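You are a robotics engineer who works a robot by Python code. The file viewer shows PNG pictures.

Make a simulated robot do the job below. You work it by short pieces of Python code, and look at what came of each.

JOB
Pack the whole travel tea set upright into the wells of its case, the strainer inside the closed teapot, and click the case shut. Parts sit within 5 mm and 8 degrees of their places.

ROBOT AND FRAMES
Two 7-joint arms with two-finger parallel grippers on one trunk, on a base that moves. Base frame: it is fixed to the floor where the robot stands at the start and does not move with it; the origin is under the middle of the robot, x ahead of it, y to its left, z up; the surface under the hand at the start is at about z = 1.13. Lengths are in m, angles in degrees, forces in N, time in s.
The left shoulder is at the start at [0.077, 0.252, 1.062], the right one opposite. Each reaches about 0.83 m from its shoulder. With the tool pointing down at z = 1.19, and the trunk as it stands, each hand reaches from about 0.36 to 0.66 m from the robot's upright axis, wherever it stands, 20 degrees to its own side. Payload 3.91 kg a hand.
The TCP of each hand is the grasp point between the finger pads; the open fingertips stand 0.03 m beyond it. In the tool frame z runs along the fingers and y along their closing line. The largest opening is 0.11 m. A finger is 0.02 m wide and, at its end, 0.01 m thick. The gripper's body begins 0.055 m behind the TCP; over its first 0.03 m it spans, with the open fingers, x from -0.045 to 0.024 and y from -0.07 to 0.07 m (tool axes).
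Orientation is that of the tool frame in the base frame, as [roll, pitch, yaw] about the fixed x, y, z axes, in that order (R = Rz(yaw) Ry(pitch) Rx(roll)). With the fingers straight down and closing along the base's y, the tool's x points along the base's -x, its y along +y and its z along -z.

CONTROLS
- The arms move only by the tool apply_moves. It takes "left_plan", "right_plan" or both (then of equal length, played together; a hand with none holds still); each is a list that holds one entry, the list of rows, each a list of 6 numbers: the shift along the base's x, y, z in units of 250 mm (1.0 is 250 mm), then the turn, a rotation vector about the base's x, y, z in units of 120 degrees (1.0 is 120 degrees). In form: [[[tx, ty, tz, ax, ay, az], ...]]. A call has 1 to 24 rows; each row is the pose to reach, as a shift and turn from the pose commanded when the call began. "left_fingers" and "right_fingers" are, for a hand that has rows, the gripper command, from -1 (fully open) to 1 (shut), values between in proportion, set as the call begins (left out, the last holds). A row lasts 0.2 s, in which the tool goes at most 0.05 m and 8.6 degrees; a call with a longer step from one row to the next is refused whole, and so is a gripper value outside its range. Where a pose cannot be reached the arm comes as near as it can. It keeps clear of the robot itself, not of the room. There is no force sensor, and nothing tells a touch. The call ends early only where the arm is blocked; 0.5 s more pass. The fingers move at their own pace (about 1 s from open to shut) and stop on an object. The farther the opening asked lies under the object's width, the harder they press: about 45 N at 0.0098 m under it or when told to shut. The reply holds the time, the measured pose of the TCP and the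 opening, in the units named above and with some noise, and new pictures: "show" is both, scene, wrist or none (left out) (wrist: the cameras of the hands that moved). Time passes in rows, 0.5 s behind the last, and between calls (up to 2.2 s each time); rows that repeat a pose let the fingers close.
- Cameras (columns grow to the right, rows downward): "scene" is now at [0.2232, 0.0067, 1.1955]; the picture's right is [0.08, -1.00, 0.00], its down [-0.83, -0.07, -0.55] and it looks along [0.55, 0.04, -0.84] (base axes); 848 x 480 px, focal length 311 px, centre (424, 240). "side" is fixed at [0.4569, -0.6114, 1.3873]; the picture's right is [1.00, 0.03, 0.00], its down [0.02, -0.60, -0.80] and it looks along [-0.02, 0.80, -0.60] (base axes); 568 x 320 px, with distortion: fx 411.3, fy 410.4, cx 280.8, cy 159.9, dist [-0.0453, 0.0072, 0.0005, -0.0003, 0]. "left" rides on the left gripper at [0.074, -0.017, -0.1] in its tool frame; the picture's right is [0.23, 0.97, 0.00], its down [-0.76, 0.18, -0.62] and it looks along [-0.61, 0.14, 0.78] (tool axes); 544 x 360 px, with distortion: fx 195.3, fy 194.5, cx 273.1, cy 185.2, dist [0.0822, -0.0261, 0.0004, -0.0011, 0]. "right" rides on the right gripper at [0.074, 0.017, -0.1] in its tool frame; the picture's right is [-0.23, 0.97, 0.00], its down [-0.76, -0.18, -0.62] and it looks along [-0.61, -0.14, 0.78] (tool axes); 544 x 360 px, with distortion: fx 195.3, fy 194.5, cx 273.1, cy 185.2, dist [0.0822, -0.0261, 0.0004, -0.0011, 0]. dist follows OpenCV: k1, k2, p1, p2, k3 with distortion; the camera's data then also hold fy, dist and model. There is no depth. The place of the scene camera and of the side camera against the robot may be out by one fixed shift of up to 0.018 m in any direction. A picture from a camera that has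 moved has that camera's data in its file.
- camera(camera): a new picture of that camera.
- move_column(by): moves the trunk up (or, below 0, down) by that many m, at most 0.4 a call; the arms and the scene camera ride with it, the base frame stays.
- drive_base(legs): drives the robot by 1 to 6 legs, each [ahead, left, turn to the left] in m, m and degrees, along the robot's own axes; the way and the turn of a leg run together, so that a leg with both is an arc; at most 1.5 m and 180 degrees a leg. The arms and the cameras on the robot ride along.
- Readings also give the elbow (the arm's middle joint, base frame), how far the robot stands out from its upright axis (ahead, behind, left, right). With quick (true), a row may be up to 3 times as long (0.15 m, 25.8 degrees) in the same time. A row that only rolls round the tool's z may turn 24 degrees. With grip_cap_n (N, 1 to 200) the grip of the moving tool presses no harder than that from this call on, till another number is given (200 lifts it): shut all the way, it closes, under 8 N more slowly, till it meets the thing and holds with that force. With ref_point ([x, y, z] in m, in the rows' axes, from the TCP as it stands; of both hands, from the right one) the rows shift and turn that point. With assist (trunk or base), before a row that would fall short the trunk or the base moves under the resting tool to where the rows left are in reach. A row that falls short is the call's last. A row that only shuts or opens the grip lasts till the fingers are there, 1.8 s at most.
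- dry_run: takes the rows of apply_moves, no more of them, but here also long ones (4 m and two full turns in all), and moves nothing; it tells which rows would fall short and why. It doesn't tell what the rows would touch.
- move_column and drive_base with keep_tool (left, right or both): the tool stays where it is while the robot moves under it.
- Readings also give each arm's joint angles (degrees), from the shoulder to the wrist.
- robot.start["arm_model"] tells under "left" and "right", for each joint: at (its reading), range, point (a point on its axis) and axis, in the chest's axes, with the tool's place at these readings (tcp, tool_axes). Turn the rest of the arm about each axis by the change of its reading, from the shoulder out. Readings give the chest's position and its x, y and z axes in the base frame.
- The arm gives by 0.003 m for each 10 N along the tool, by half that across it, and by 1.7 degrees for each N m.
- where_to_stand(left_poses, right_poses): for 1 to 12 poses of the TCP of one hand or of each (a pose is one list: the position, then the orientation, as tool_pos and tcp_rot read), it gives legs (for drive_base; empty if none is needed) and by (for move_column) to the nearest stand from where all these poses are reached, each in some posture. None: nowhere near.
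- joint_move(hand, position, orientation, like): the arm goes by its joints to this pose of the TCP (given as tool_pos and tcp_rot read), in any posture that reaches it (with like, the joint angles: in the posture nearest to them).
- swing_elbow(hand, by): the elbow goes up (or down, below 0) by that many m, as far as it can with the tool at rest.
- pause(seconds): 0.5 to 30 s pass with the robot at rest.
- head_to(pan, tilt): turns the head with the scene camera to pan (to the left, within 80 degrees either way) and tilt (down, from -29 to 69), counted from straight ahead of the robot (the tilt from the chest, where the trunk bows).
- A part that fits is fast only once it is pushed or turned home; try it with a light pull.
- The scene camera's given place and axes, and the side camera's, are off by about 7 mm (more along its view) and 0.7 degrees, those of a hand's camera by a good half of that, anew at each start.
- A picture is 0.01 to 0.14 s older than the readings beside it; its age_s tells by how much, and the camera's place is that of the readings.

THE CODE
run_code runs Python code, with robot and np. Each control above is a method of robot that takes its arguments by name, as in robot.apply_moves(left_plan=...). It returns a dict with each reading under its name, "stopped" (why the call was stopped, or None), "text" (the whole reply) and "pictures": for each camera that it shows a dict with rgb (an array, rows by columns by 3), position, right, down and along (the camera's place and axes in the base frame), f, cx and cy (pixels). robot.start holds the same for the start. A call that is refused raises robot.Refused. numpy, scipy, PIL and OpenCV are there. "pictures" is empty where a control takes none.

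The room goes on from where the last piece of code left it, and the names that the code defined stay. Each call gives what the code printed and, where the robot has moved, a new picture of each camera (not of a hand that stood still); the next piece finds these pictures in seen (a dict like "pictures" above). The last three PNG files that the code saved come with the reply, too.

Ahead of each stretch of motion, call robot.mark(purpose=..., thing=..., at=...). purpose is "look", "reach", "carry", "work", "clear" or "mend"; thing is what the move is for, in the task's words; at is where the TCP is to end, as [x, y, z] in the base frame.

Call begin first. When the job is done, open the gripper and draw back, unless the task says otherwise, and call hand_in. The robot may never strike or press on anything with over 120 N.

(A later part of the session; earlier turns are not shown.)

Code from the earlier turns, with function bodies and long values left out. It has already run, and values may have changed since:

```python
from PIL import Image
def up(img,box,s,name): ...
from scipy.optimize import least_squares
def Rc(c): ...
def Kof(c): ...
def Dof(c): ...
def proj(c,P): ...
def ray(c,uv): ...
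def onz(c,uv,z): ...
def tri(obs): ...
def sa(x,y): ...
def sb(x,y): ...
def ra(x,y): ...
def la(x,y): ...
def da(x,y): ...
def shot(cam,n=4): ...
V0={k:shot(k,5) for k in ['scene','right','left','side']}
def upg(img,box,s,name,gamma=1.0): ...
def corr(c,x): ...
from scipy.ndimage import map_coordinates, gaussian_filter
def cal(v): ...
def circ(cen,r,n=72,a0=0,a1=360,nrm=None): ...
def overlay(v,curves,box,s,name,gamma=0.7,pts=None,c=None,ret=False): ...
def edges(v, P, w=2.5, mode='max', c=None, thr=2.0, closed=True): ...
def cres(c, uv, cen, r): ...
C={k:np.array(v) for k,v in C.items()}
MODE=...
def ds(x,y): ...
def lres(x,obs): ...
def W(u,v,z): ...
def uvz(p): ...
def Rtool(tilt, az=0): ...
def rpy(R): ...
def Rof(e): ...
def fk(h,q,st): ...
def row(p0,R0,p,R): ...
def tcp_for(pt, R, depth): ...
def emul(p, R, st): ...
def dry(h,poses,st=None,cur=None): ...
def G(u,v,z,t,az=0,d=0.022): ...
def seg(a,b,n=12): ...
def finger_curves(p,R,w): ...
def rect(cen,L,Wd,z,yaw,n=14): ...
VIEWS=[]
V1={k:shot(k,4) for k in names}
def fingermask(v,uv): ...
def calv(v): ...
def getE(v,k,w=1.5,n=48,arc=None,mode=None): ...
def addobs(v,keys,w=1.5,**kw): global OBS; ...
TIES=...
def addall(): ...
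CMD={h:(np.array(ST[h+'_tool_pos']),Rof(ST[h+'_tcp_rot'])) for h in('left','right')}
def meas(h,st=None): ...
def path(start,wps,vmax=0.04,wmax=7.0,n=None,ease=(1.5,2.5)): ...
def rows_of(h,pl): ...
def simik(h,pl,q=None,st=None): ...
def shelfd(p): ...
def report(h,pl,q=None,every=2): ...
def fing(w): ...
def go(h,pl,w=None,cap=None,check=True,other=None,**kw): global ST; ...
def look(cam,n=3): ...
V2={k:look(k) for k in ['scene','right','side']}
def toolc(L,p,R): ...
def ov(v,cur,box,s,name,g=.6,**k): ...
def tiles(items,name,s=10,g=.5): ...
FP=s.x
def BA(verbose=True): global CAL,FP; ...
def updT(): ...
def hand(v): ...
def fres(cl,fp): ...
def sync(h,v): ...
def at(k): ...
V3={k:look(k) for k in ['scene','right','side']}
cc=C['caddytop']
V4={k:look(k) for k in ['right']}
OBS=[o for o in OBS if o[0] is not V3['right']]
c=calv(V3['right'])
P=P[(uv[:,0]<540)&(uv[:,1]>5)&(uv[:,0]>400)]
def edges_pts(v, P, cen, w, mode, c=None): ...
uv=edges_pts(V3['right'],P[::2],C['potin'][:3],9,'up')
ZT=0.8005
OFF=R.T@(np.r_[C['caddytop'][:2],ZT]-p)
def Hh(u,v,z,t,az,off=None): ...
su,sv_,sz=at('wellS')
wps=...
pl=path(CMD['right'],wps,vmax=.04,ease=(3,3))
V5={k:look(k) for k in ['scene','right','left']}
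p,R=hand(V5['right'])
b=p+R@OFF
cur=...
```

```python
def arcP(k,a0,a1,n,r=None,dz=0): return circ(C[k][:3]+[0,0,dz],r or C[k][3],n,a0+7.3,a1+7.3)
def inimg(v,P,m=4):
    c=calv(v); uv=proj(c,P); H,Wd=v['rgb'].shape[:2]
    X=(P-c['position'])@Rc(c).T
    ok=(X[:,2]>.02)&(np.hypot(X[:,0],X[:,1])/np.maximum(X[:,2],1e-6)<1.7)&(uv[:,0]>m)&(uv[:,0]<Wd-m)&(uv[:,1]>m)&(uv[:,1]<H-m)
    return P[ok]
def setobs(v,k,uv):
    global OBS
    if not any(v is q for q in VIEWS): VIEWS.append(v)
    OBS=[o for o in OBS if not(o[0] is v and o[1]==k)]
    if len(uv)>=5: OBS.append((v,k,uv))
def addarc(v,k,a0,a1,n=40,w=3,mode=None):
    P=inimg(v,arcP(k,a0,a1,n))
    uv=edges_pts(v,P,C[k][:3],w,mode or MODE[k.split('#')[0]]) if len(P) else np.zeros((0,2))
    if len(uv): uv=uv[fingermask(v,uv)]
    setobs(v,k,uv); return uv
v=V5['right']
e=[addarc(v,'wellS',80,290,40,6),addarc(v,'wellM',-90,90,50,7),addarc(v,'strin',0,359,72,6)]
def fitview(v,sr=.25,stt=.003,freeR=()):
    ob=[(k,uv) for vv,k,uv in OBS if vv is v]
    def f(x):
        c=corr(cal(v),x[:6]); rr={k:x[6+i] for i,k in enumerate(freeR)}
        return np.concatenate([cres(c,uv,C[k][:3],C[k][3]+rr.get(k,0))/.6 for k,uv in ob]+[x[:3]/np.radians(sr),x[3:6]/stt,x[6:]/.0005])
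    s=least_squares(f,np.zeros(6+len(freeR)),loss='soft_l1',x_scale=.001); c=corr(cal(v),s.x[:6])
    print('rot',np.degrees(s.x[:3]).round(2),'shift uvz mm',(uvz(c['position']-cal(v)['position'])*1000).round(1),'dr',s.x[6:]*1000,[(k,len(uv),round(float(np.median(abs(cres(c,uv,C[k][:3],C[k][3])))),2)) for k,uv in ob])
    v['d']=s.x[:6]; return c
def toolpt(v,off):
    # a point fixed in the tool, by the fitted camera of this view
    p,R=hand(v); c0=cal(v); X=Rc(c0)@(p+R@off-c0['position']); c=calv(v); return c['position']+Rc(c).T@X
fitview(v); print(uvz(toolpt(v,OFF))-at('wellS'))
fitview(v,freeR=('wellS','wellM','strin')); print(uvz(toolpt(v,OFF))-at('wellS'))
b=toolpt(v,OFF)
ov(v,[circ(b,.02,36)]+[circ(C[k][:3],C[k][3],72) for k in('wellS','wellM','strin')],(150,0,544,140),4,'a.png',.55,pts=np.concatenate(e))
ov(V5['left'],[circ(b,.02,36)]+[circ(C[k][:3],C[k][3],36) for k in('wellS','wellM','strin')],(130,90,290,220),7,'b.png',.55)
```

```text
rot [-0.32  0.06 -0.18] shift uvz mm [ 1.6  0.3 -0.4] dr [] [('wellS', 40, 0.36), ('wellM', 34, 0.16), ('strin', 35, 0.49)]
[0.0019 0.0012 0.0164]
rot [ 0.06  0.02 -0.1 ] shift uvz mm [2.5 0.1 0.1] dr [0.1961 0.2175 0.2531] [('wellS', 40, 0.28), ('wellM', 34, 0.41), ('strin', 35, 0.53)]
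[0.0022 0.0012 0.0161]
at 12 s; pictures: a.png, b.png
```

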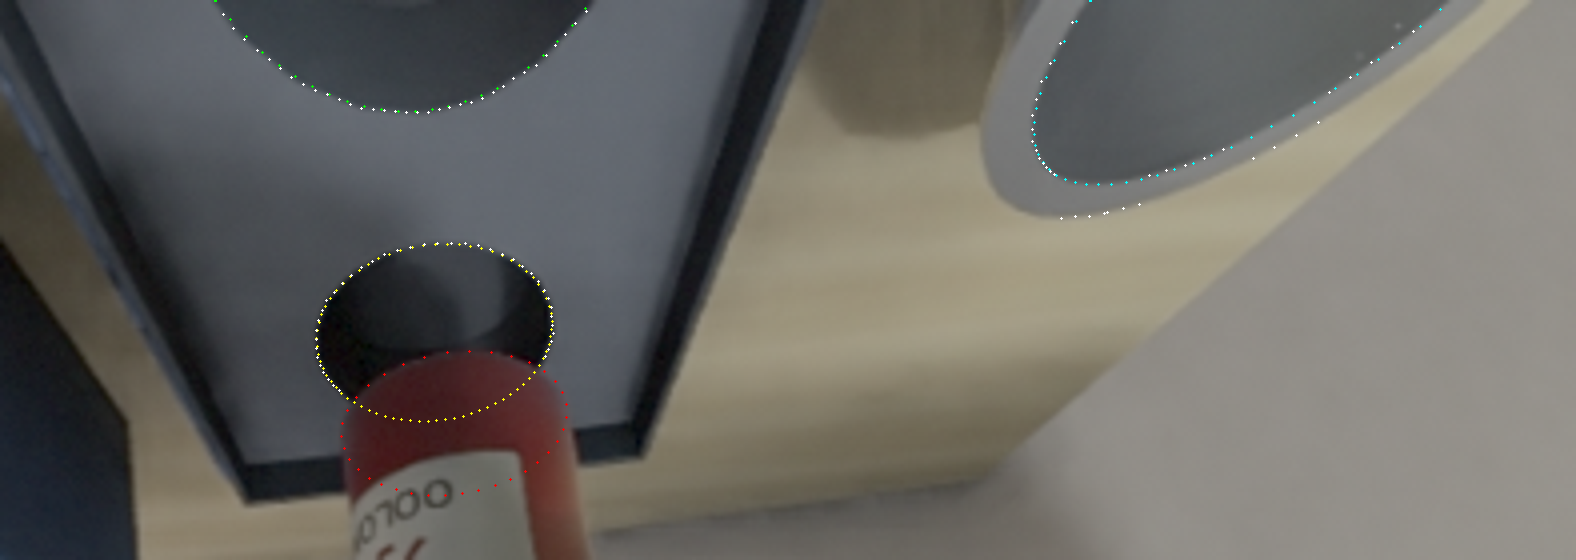

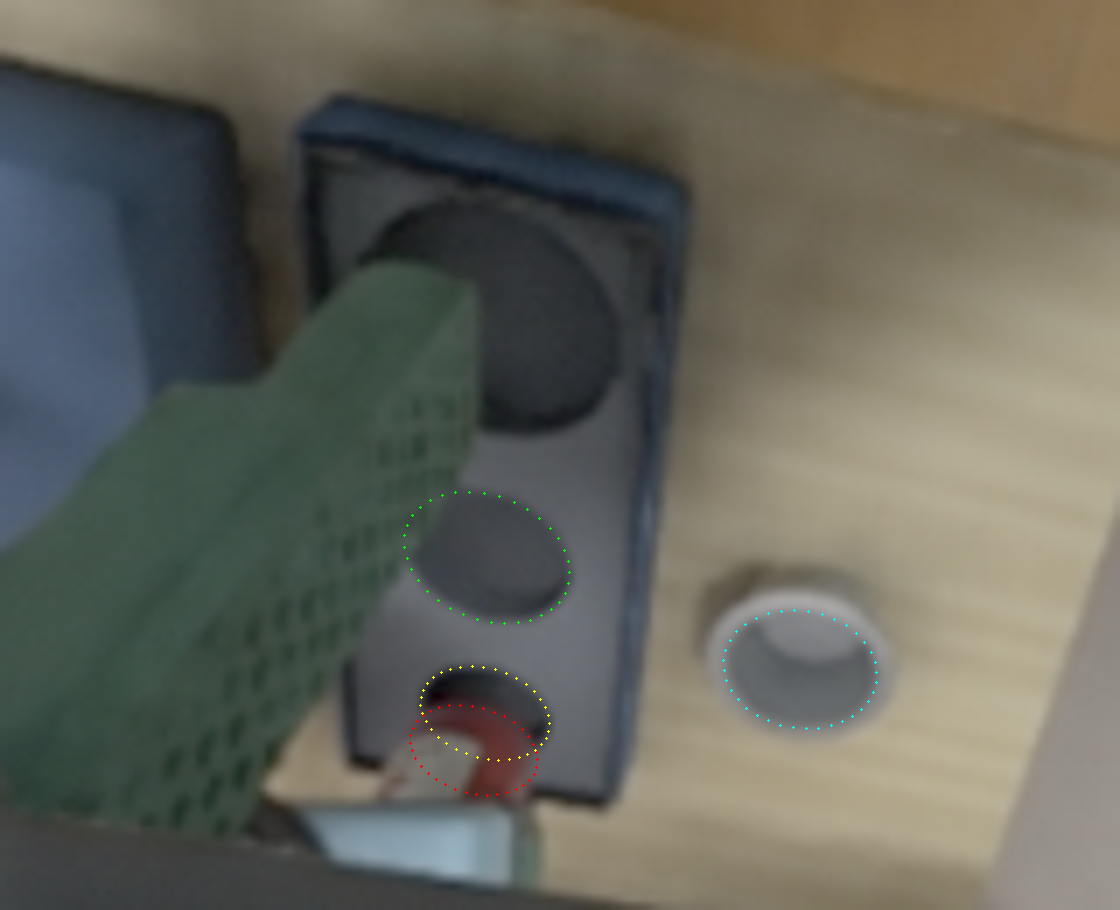

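```python
def line_edges(v,P,ndir,w=3,mode='max',c=None,thr=1.2):
    # edge search normal to a 3D polyline; ndir = image direction taken as 'outward'
    c=c or calv(v); uv=proj(c,P); t=np.gradient(uv,axis=0); t/=np.linalg.norm(t,axis=1,keepdims=True); out=[]; img=v['flt']; H,Wd=img.shape[:2]
    for a,tt in zip(uv,t):
        if not(3<a[0]<Wd-3 and 3<a[1]<H-3): continue
        nn=np.array([tt[1],-tt[0]]); nn=nn if nn@ndir>0 else -nn
        ss=np.arange(-w-1,w+1.01,.1); prof=0
        for o in(-1,0,1):
            q=a+ss[:,None]*nn+o*tt
            prof=prof+np.stack([map_coordinates(img[...,k],[q[:,1]-.5,q[:,0]-.5],order=1,mode='nearest') for k in range(3)],1)/3
        g=np.gradient(gaussian_filter(prof,(5,0)),0.1,axis=0)
        m={'max':np.linalg.norm(g,axis=1)/1.73,'up':g.mean(1),'down':-g.mean(1),'wood':g@np.array([.7,0,-.7])}[mode] if isinstance(mode,str) else g@np.array(mode)
        m2=m[10:-10]; i=np.argmax(m2)
        if 0<i<len(m2)-1 and m2[i]>thr: out.append(a+ss[10+i]*nn)
    return np.array(out).reshape(-1,2)
def sil(c,b,r,z0,z1,sg,n=12):
    d=(b-c['position'])[:2]; D=np.linalg.norm(d); d/=D; a=np.arccos(r/D); nn=-d*np.cos(a)+sg*np.array([-d[1],d[0]])*np.sin(a)
    return np.array([[*(b[:2]+r*nn),b[2]+z] for z in np.linspace(z0,z1,n)])
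def rayaxis(c,uv,b):
    d=ray(c,uv)[:,:2]; d/=np.linalg.norm(d,axis=1,keepdims=True); e=(b-c['position'])[:2]; return d[:,0]*e[1]-d[:,1]*e[0]
for v,b in((V5['right'],toolpt(V5['right'],OFF)),(V3['right'],np.r_[C['caddytop'][:2],ZT])):
    c=calv(v)
    eL=line_edges(v,sil(c,b,.02,.003,.028 if v is V5['right'] else .06,+1),np.array([1,0]),2.5,[-1,.5,.5]); eR=line_edges(v,sil(c,b,.02,.003,.028 if v is V5['right'] else .06,-1),np.array([-1,0]),2.5,[-1,.5,.5])
    print((rayaxis(c,eL,b)*1000).round(1),(rayaxis(c,eR,b)*1000).round(1))
# floors
for k,v,a0,a1 in(('wellS',V5['right'],-60,60),('wellM',V5['scene'],-70,70),('wellL',V5['scene'],-70,70),('wellM',V0['scene'],-40,110),('wellL',V0['scene'],-40,110),('wellS',V0['scene'],-40,60)):
    out=[]
    for dz in np.arange(-.026,-.010,.001):
        c=calv(v); P1=proj(c,arcP(k,a0,a1,30,dz=dz+.0005)); P2=proj(c,arcP(k,a0,a1,30,dz=dz-.0005)); g=v['flt'].mean(2)
        out.append(np.mean(map_coordinates(g,[P2[:,1]-.5,P2[:,0]-.5],order=1)-map_coordinates(g,[P1[:,1]-.5,P1[:,0]-.5],order=1)))
    print(k,np.round(out,1),'depth',-np.arange(-.026,-.010,.001)[np.argmax(np.abs(out))].round(4))
```

```text
[-19.7 -20.1 -20.1 -20.1 -20.  -19.6 -19.6 -19.7 -19.7 -19.8 -19.8 -19.7] [20.  20.  20.3 20.1 20.5]
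[-20.6 -20.7 -20.5 -20.5 -20.7 -20.5 -20.5 -20.5 -20.2 -19.9 -20.3 -20.8] [19.4 19.6 19.4 19.5 18.8 19.  18.8 19. ]
wellS [ 1.2  0.8  0.6  0.7  0.7  0.5  0.3  0.3  0.3  1.8  1.6 -0.8 -0.9 -0.3 -0.4 -0.5] depth 0.017
wellM [0.3 0.4 0.4 0.3 0.3 0.3 0.3 0.2 0.7 2.2 2.7 1.8 0.6 0.2 0.1 0.3] depth 0.016
wellL [ 0.2  0.2  0.2  0.2  0.2  0.3  0.2  0.2  0.5  1.   1.   0.1 -0.5 -0.4 -0.4 -0.3] depth 0.016
wellM [ 0.8  0.6  1.   1.   0.7  0.9  0.9  0.6  0.8  2.   2.4  1.1  0.1 -0.2 -0.1 -0.1] depth 0.016
wellL [ 0.4  0.4  0.7  1.1  0.7  0.4  0.3  0.5  0.8  2.1  2.1  1.4 -0.  -0.2 -0.2 -0.3] depth 0.017
wellS [ 0.7  0.4  0.4  0.6  0.7  0.8  0.7  0.5  1.2  1.7  1.4  0.7  0.4  0.  -0.1 -0.2] depth 0.017
at 12 s; pictures: none, as the robot has not moved
```

```python
def nudge(h,d,R=None): return (CMD[h][0]+W(*d),CMD[h][1] if R is None else R)
b=uvz(toolpt(V5['right'],OFF)); du,dv=at('wellS')[:2]-b[:2]; dv-=.0001; print(du,dv)
pl=path(CMD['right'],[nudge('right',(du,dv,.830-b[2])),nudge('right',(du,dv,.8207-b[2]))],vmax=.008,ease=(1,1.5))
r=go('right',pl)
V6={k:look(k) for k in ['right']}; v=V6['right']; v['d']=V5['right']['d'].copy()
e=[addarc(v,'wellS',100,260,40,3),addarc(v,'wellM',-90,90,50,4),addarc(v,'strin',0,359,72,3)]
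fitview(v); b=toolpt(v,OFF); print(uvz(b)-at('wellS'))
ov(v,[circ(b,.02,36)]+[circ(C[k][:3],C[k][3],72) for k in('wellS','wellM','strin')],(180,30,360,210),6,'a.png',.5)
```

```text
-0.0022411916468086934 -0.001259374444820338
right t 13.4 stopped None tcp [0.5201 0.1493 0.8786] err mm [1.5 0.4 1.7] rot err [0.15 0.03 0.13] w 0.0394 q [119.5, -2.2, -92.3, 76.4, -130.4, 73.0, -106.4] elbow [ 0.313 -0.173  1.04 ]
{"right joints allow a turn about the tool's z of": [300.0, -70.0]}
rot [-0.5  -0.02 -0.02] shift uvz mm [ 1.6 -0.1 -0.1] dr [] [('wellS', 40, 0.23), ('wellM', 50, 0.21), ('strin', 42, 0.11)]
[-0.0004 -0.0001 -0.0028]
at 13 s; pictures: scene, right, side, a.png
```

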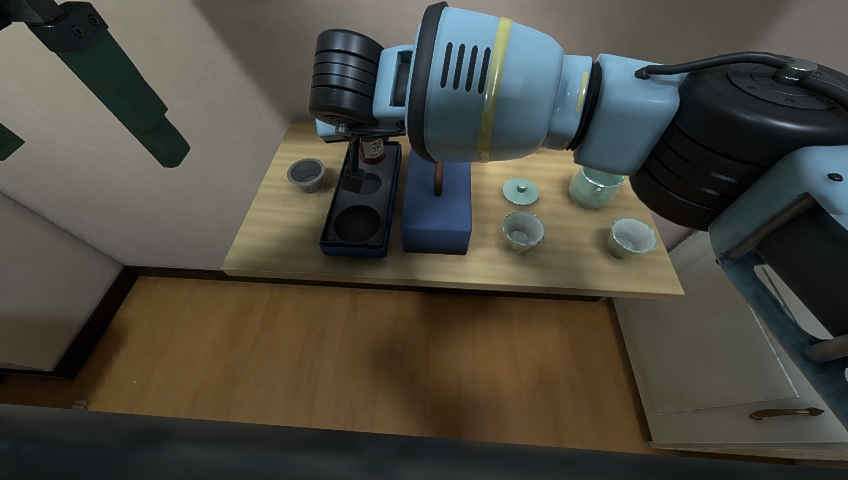

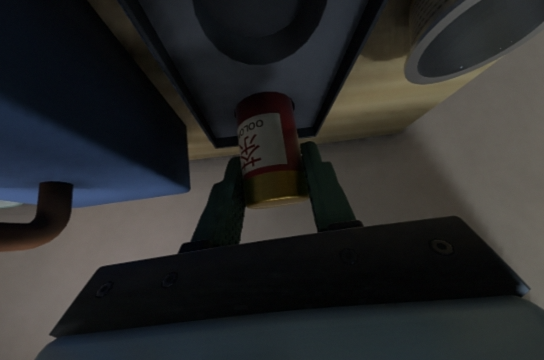

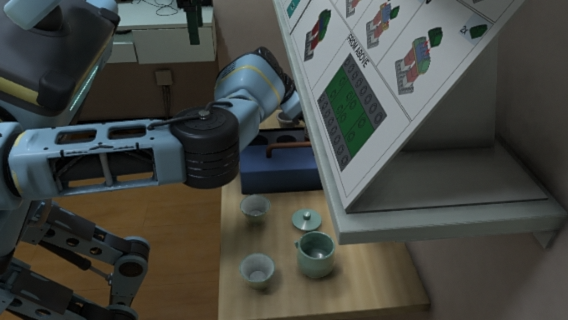

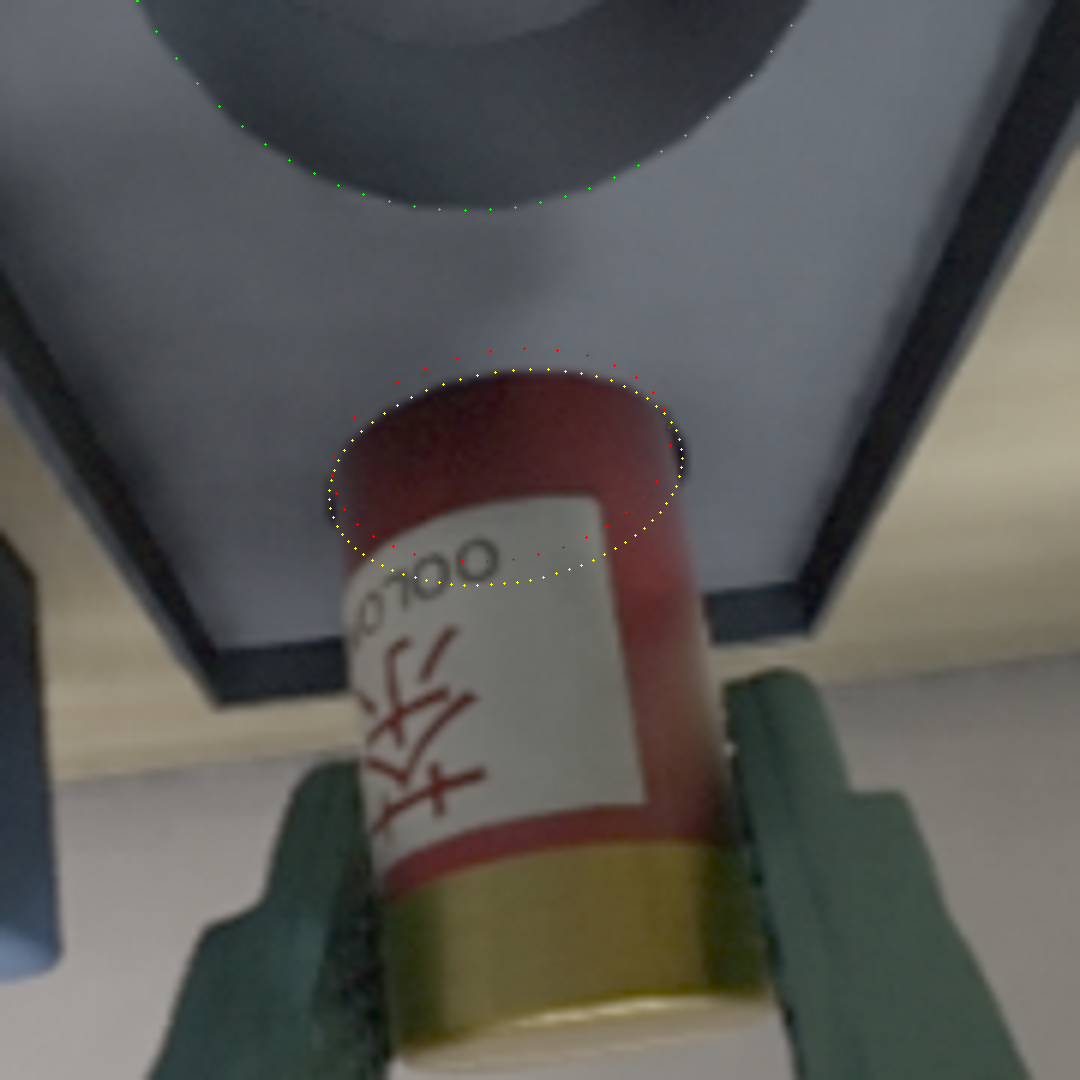

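```python
pl=path(CMD['right'],[nudge('right',(.0003,0,-.0138))],vmax=.008,ease=(1,1.5))
r=go('right',pl)
Va=look('right')
robot.mark(purpose='clear',thing='tea caddy',at=[float(x) for x in CMD['right'][0]])
r=go('right',[CMD['right']],w=.058,check=False)
Vb=look('right')
tiles([(Va,(200,60,350,220)),(Vb,(200,60,350,220))],'a.png',5)
```

```text
right t 14.2 stopped None tcp [0.5208 0.1485 0.866 ] err mm [ 1.9 -0.4  2.9] rot err [0.15 0.03 0.13] w 0.0394 q [118.3, -2.3, -93.2, 76.0, -131.5, 72.0, -105.9] elbow [ 0.313 -0.17   1.035]
{"right joints allow a turn about the tool's z of": [300.0, -80.0]}
right t 14.8 stopped None tcp [0.5189 0.1495 0.865 ] err mm [-0.   0.5  1.9] rot err [0.03 0.21 0.16] w 0.0577 q [118.3, -2.3, -93.3, 76.1, -131.5, 72.1, -105.8] elbow [ 0.313 -0.17   1.035]
{"right joints allow a turn about the tool's z of": [300.0, -80.0]}
at 15 s; pictures: scene, right, side, a.png
```

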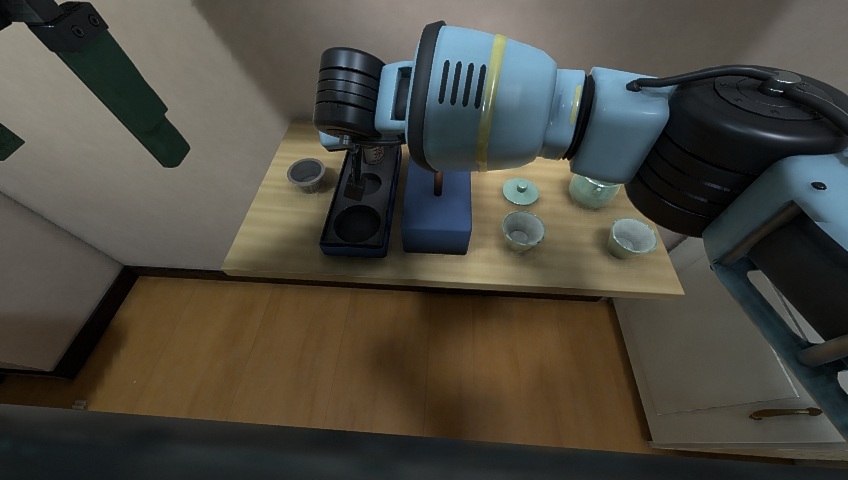

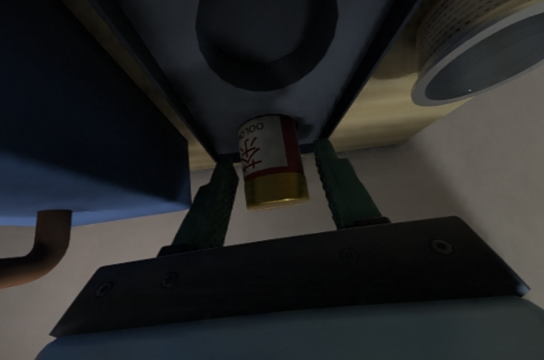

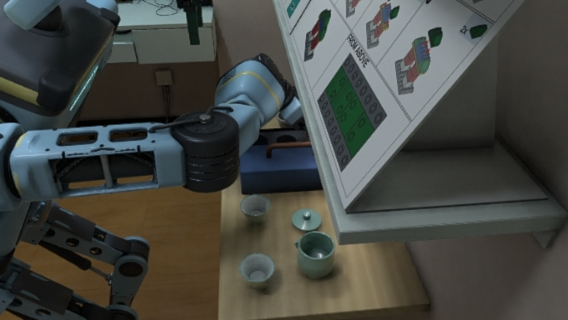

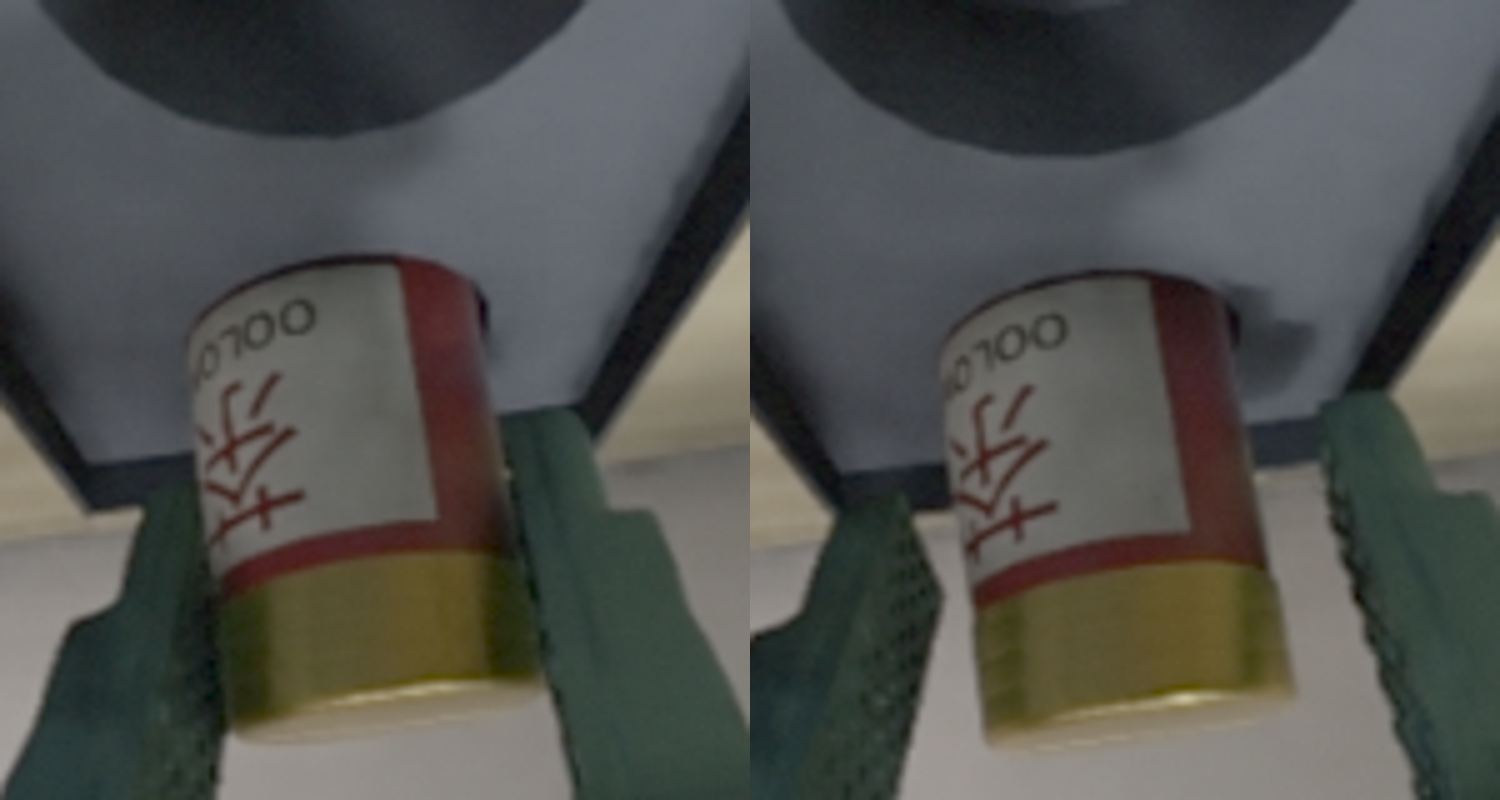

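```python
sync('right',Vb)
def Gp(u,v,z,t,az,xc=0,zc=.018): return Hh(u,v,z,t,az,np.array([xc,0,zc]))
au,av,az_=at('cupA')
wps=[Gp(.495,.145,.888,40,12),Gp(.435,.115,.928,37,12),Gp(.388,.02,.935,32,12),Gp(.364,-.07,.905,28,12),Gp(au-.013,av-.003,az_+.028,28,12)]
pl=path(CMD['right'],wps,vmax=.04,ease=(3,3)); report('right',pl)
robot.mark(purpose='reach',thing='first tea cup',at=[float(x) for x in Gp(au,av,az_,28,12)[0]])
r=go('right',pl,w=.078)
V7={k:look(k) for k in ['scene','right','left']}
v=V7['right']; print('hand-cmd',uvz(hand(v)[0]-CMD['right'][0])*1000)
ov(v,[circ(C[k][:3],C[k][3],60) for k in('cupA','potlid','potin','cupC')],(60,0,460,220),3.6,'a.png',.7)
```

```text
0 tcp [0.514 0.15  0.869] wr [0.395 0.124 1.015] el [ 0.31 -0.17  1.04] shelf wr 0.113 fore 0.113 cam [0.393 0.141 0.899] [ 119.   -2.  -93.   77. -131.   73. -105.] 
2 tcp [0.48  0.141 0.905] wr [0.361 0.116 1.051] el [ 0.31 -0.19  1.06] shelf wr 0.108 fore 0.108 cam [0.358 0.133 0.934] [ 122.    1.  -91.   87. -130.   79. -101.] 
4 tcp [0.424 0.112 0.943] wr [0.312 0.088 1.094] el [ 0.31 -0.22  1.08] shelf wr 0.137 fore 0.137 cam [0.303 0.104 0.978] [ 125.    6.  -87.  102. -123.   88.  -97.] 
6 tcp [0.388 0.046 0.95 ] wr [0.286 0.024 1.108] el [ 0.31 -0.28  1.08] shelf wr 0.161 fore 0.145 cam [0.271 0.038 0.992] [ 126.   17.  -84.  116. -118.   92.  -95.] 
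8 tcp [ 0.366 -0.025  0.943] wr [ 0.274 -0.045  1.108] el [ 0.28 -0.35  1.08] shelf wr 0.173 fore 0.168 cam [ 0.251 -0.032  0.993] [ 125.   29.  -83.  126. -113.   93.  -97.] 
10 tcp [ 0.356 -0.081  0.908] wr [ 0.268 -0.1    1.076] el [ 0.25 -0.41  1.05] shelf wr 0.183 fore 0.183 cam [ 0.242 -0.088  0.961] [ 121.   40.  -85.  133. -116.   89. -100.] 
12 tcp [ 0.358 -0.09   0.885] wr [ 0.271 -0.109  1.052] el [ 0.25 -0.42  1.04] shelf wr 0.188 fore 0.188 cam [ 0.244 -0.097  0.938] [ 118.   42.  -87.  133. -120.   87. -101.] 
right t 17.9 stopped None tcp [ 0.3593 -0.0901  0.8854] err mm [1.5 0.2 0.8] rot err [-0.04  0.2  -0.1 ] w 0.078 q [116.9, 42.2, -85.9, 133.0, -119.8, 87.5, -101.3] elbow [ 0.251 -0.417  1.037]
{"right joints allow a turn about the tool's z of": [290.0, -80.0]}
hand-cmd [-0.2346  0.1512 -0.5105]
at 18 s; pictures: scene, right, side, a.png
```

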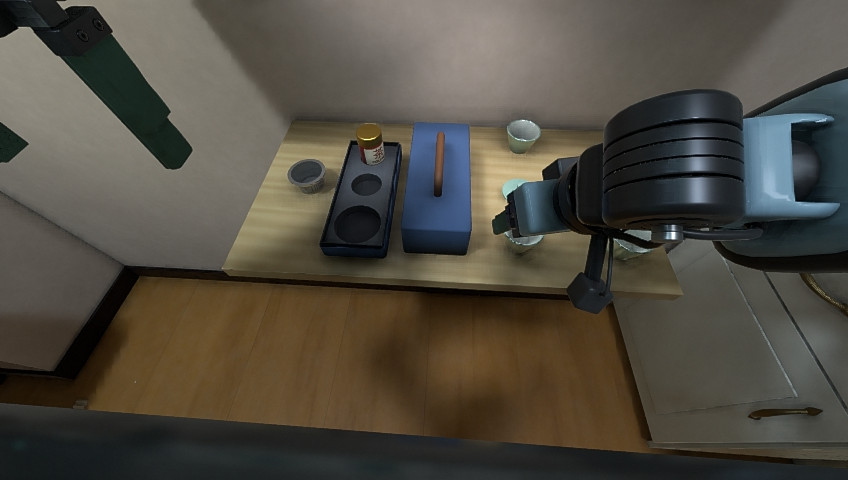

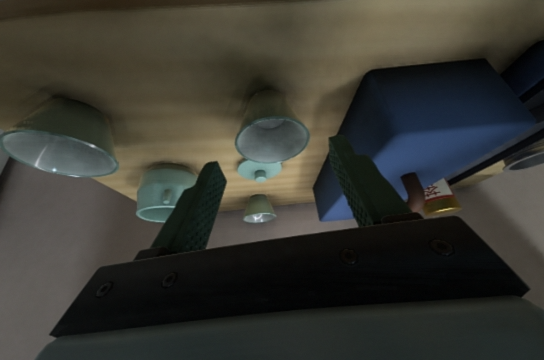

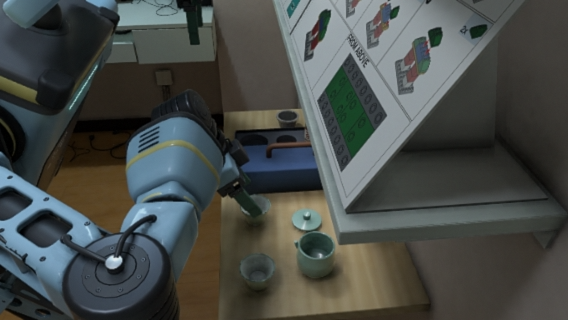

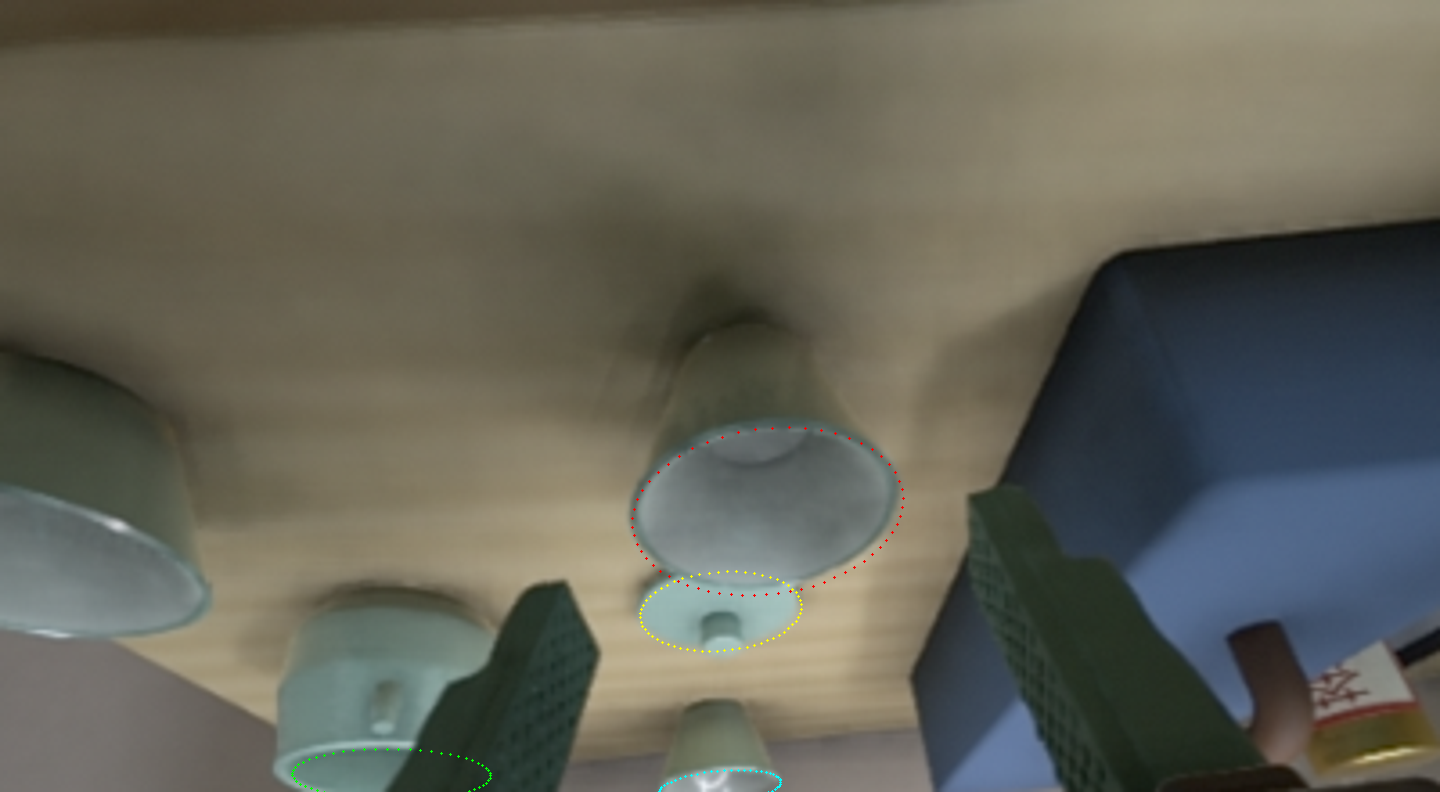

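```python
v=V7['right']
for vv in (V0['right'],V1['right'],V2['right'],V3['right'],V4['right'],V5['right'],V6['right'],Va,Vb,V7['right']):
    p,R=meas('right',vv['st']); pf,Rf,_,_=fk('right',vv['st']['right_joint angles'],vv['st'])
    print((R.T@(vv['position']-p)*1000).round(1),'read-hand',(uvz(p-hand(vv)[0])*1000).round(1),'fk-hand',(uvz(pf-hand(vv)[0])*1000).round(1),'chest',np.round(vv['st']['chest position'],4))
C['cupAin']=np.r_[C['cupA'][:3],.028]; C['cupBin']=np.r_[C['cupB'][:3],.028]; MODE['cupAin']=MODE['cupBin']='down'
v['d']=np.r_[0,0,0,Rc(v)@W(.0015,0,.0005)]
e=[addarc(v,'cupA',-110,-35,14,3,'max'),addarc(v,'cupA',35,110,14,3,'max'),addarc(v,'cupAin',0,355,60,3),addarc(v,'cupBin',0,355,60,4)]
ov(v,[circ(C[k][:3],C[k][3],60) for k in('cupA','cupB','potlid','potin','cupC')],(0,80,320,230),4.8,'a.png',.7,pts=np.concatenate(e))
upg(v['flt'],(220,75,325,185),10,'b.png',.8)
```

```text
[  71.6   15.5 -101.3] read-hand [-0.  -0.2  0. ] fk-hand [ 0.3 -1.6 -0.5] chest [ 0.0605 -0.0005  1.0728]
[  72.4   14.5 -101.3] read-hand [ 0.7  0.8 -0.1] fk-hand [ 0.8 -1.6  0.1] chest [-0.0417  0.0311  1.073 ]
[  70.5   15.9 -101.2] read-hand [-0.7 -0.6 -0.3] fk-hand [ 0.2 -1.8  0.1] chest [-0.0413  0.0309  1.0735]
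[  71.9   16.1 -101.5] read-hand [ 0.4 -0.1 -0.1] fk-hand [ 1.7 -1.1  0.5] chest [-0.0412  0.0324  1.0732]
[  71.8   15.9 -101.5] read-hand [ 0.4 -0.1 -0. ] fk-hand [1.5 0.1 0.5] chest [-0.0412  0.0324  1.0732]
[  73.7   16.6 -100.8] read-hand [ 1.5 -1.   1.6] fk-hand [ 0.3 -0.5  1.8] chest [-0.042   0.0323  1.0707]
[  73.4   16.8 -101.8] read-hand [ 1.9 -0.9  0.8] fk-hand [ 0.5 -0.8  2. ] chest [-0.0421  0.0324  1.0707]
[  73.4   17.2 -101.1] read-hand [ 1.6 -1.3  1.3] fk-hand [-0.3 -0.7  1.3] chest [-0.0421  0.0323  1.0708]
[  72.3   16.2 -101.1] read-hand [ 0.5 -0.5  0.5] fk-hand [-0.  -0.9  0.8] chest [-0.0421  0.0324  1.0707]
[  73.7   16.  -100.9] read-hand [1.7 0.  1.3] fk-hand [ 0.6 -0.7  0.8] chest [-0.0422  0.0317  1.0718]
at 18 s; pictures: a.png, b.png
```

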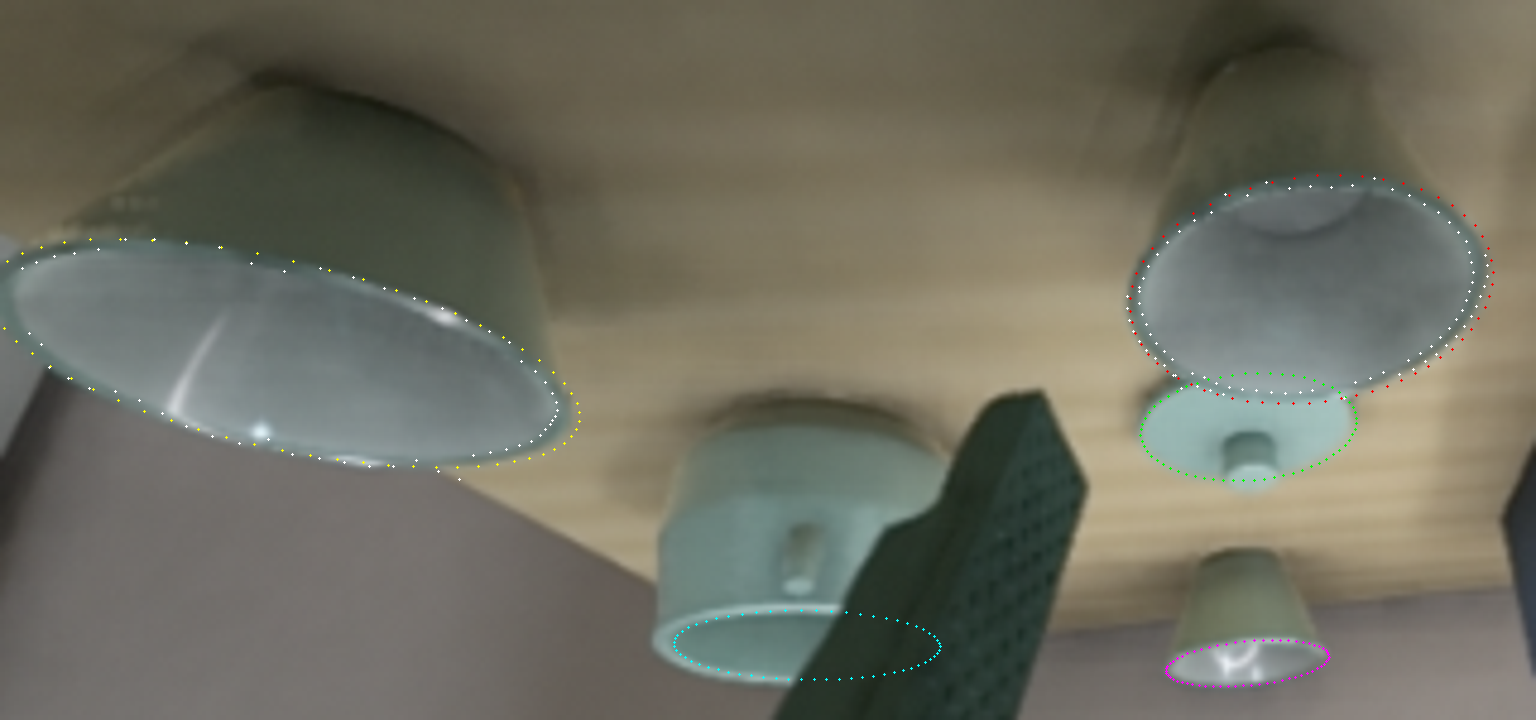

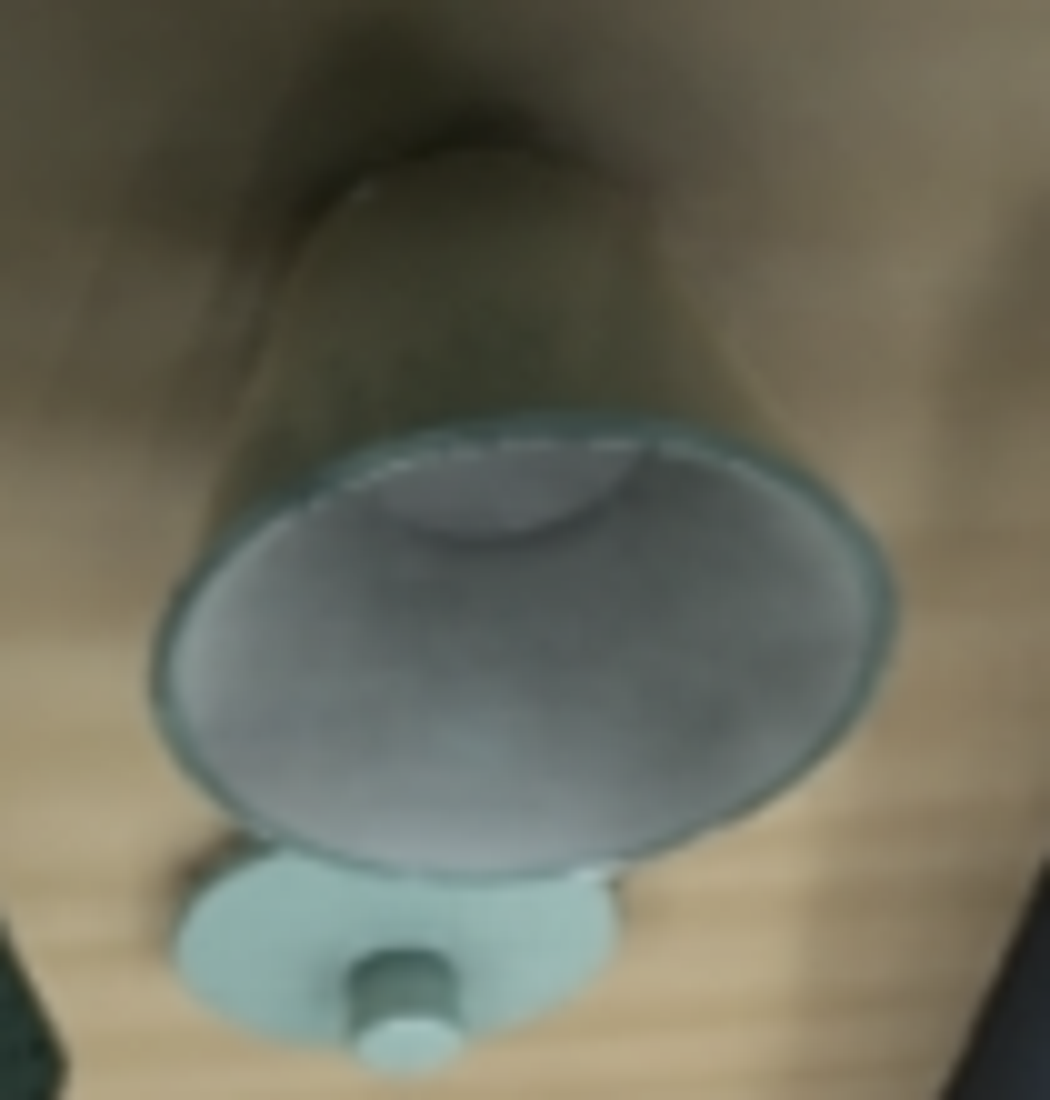

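```python
TIES+= [('cupAin','cupA',[0,1]),('cupBin','cupB',[0,1]),('cupAin','cupBin',[2,3])]
v=V7['right']
uv=np.r_[edges_pts(v,arcP('cupA',-110,-35,14),C['cupA'][:3],2.5,'up'),edges_pts(v,arcP('cupA',35,110,14),C['cupA'][:3],2.5,'up')]; setobs(v,'cupA',uv)
addarc(v,'cupBin',20,160,30,3); addarc(v,'potlid',-100,-20,14,2); addarc(v,'potin',150,360,24,2)
addobs(V7['scene'],['cupC','wellM','wellL','strin','strainer'])
OBS=[o for o in OBS if not(o[0] is V5['right'] and o[1]=='strin')]; addarc(V5['right'],'strin',0,359,72,2)
for vv in (V5['right'],V6['right'],V7['right']): vv['d']=np.zeros(6)
BA(False); BA()
```

```text
scene [-0.12  0.01  0.89] [11.3  6.7 -2.7] sd [0.7 0.9 0.9]
right [ 0.55 -0.17 -0.03] [ 1.3 -5.   7.2] sd [0.3 0.7 0.7]
left [ 0.37  0.14 -0.62] [ 0.4  0.  -0.2] sd [0.4 0.8 0.8]
side [ 0.14 -0.4  -0.16] [1.5 3.5 2.4] sd [2.3 1.7 1.6]
finger [0.0095 0.0284 0.0001] [0.0002 0.0011 0.0003] [-0.4 -0.3 -0.  -0.1 -0.1  0.2 -0.3 -0.1  0.1 -0.  -0.3 -0.3  0.3 -0.2  0.2  0.5  0.1  0.2  0.3 -0.2 -0.3  0.5]
caddytop [ 0.5895 -0.2477  0.8683] 0.0192 sd [0.8 0.5 0.8] [0.22, 0.18, 0.51, 0.19, 0.2]
cupA [ 0.3793 -0.0858  0.8387] 0.0297 sd [0.6 0.3 0.8] [0.1, 0.07, 0.14, 0.17, 0.07, 0.5]
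cupAin [ 0.3793 -0.0858  0.8376] 0.0274 sd [0.7 0.4 0.8] [0.12]
cupB [ 0.3767 -0.2339  0.8388] 0.0298 sd [0.7 0.4 0.8] [0.07, 0.11, 0.07, 0.09, 0.08, 0.14]
cupBin [ 0.3765 -0.234   0.8376] 0.0273 sd [0.7 0.5 0.8] [0.28]
cupC [ 0.5937 -0.1094  0.8387] 0.0302 sd [0.7 0.4 0.8] [0.1, 0.19, 0.12, 0.34, 0.19, 0.15]
potin [ 0.4778 -0.2089  0.8549] 0.0277 sd [0.6 0.4 0.7] [0.13, 0.19, 0.13, 0.13, 0.04, 0.23]
potlid [ 0.4784 -0.0995  0.8049] 0.0296 sd [0.6 0.4 0.8] [0.15, 0.08, 0.19, 0.17, 0.14, 0.1]
strainer [0.4773 0.2525 0.8308] 0.0305 sd [0.6 0.4 0.8] [0.08, 0.1, 0.13, 0.16, 0.11, 0.15]
strin [0.4775 0.2525 0.8309] 0.0247 sd [0.6 0.4 0.8] [0.13, 0.25, 0.09, 0.09, 0.07, 0.09]
wellL [0.3853 0.1523 0.8218] 0.0346 sd [0.6 0.3 0.8] [0.08, 0.07, 0.11, 0.13, 0.05, 0.06]
wellM [0.4642 0.1523 0.8219] 0.0245 sd [0.6 0.3 0.8] [0.13, 0.06, 0.06, 0.15, 0.23, 0.09]
wellS [0.5291 0.1525 0.8217] 0.021 sd [0.7 0.3 0.8] [0.15, 0.08, 0.13, 0.08, 0.12, 0.15]
view d [('sc', 0.04, 0.6), ('ri', 0.04, 0.1), ('le', 0.05, 0.2), ('si', 0.0, 0.0), ('sc', 0.02, 0.3), ('ri', 0.02, 0.1), ('le', 0.05, 0.3), ('ri', 0.07, 0.6), ('sc', 0.01, 0.3), ('ri', 0.01, 0.3), ('ri', 0.01, 0.3), ('ri', 0.03, 0.4), ('ri', 0.04, 0.6), ('sc', 0.02, 0.1)]
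at 18 s; pictures: none, as the robot has not moved
```

```python
def handf(v):
    # hand pose by the fitted camera of this view
    p,R=hand(v); c0=cal(v); c=calv(v); Rd=Rc(c).T@Rc(c0)
    return c['position']+Rd@(p-c0['position']),Rd@R
def syncf(h,v): CMD[h]=handf(v)
syncf('right',V7['right'])
au,av,az_=at('cupA'); TIP=FP[1]
pl=path(CMD['right'],[Gp(au,av,az_,28,12,0,TIP-.009)],vmax=.015,ease=(1,1.5))
r=go('right',pl)
Va=look('right'); Va['d']=V7['right']['d'].copy(); p,R=handf(Va); loc=R.T@(C['cupA'][:3]-p); print('rim centre in tool',loc)
if abs(loc[1])<.002 and abs(loc[2]-(TIP-.009))<.002:
    r=go('right',[CMD['right']],w=0,cap=11,check=False)
Vb=look('right'); Vb['d']=Va['d'].copy()
ims=[overlay(q,[circ(C['cupA'][:3],.03,40),circ(C['cupA'][:3]-[0,0,.04],.017,30)],(195,80,350,215),5,'',.7,c=calv(q),ret=True) for q in(Va,Vb)]
def side_by(ims,name):
    o=Image.new('RGB',(sum(i.width for i in ims),max(i.height for i in ims))); x=0
    for i in ims: o.paste(i,(x,0)); x+=i.width
    o.save(name)
side_by(ims,'a.png')
```

```text
right t 19.0 stopped None tcp [ 0.3718 -0.0883  0.8561] err mm [ 1.4 -0.6  0.3] rot err [ 0.02 -0.1   0.1 ] w 0.078 q [113.7, 41.7, -88.3, 130.2, -124.8, 84.6, -102.6] elbow [ 0.244 -0.415  1.025]
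{"right joints allow a turn about the tool's z of": [300.0, -100.0]}
rim centre in tool [0.0021 0.0003 0.0202]
right t 20.5 stopped None tcp [ 0.3719 -0.0882  0.8563] err mm [ 1.5 -0.5  0.5] rot err [ 0.02 -0.1   0.1 ] w 0.0582 q [113.7, 41.7, -88.2, 130.2, -124.8, 84.6, -102.6] elbow [ 0.244 -0.415  1.025]
{"right joints allow a turn about the tool's z of": [300.0, -100.0]}
at 21 s; pictures: scene, right, side, a.png
```

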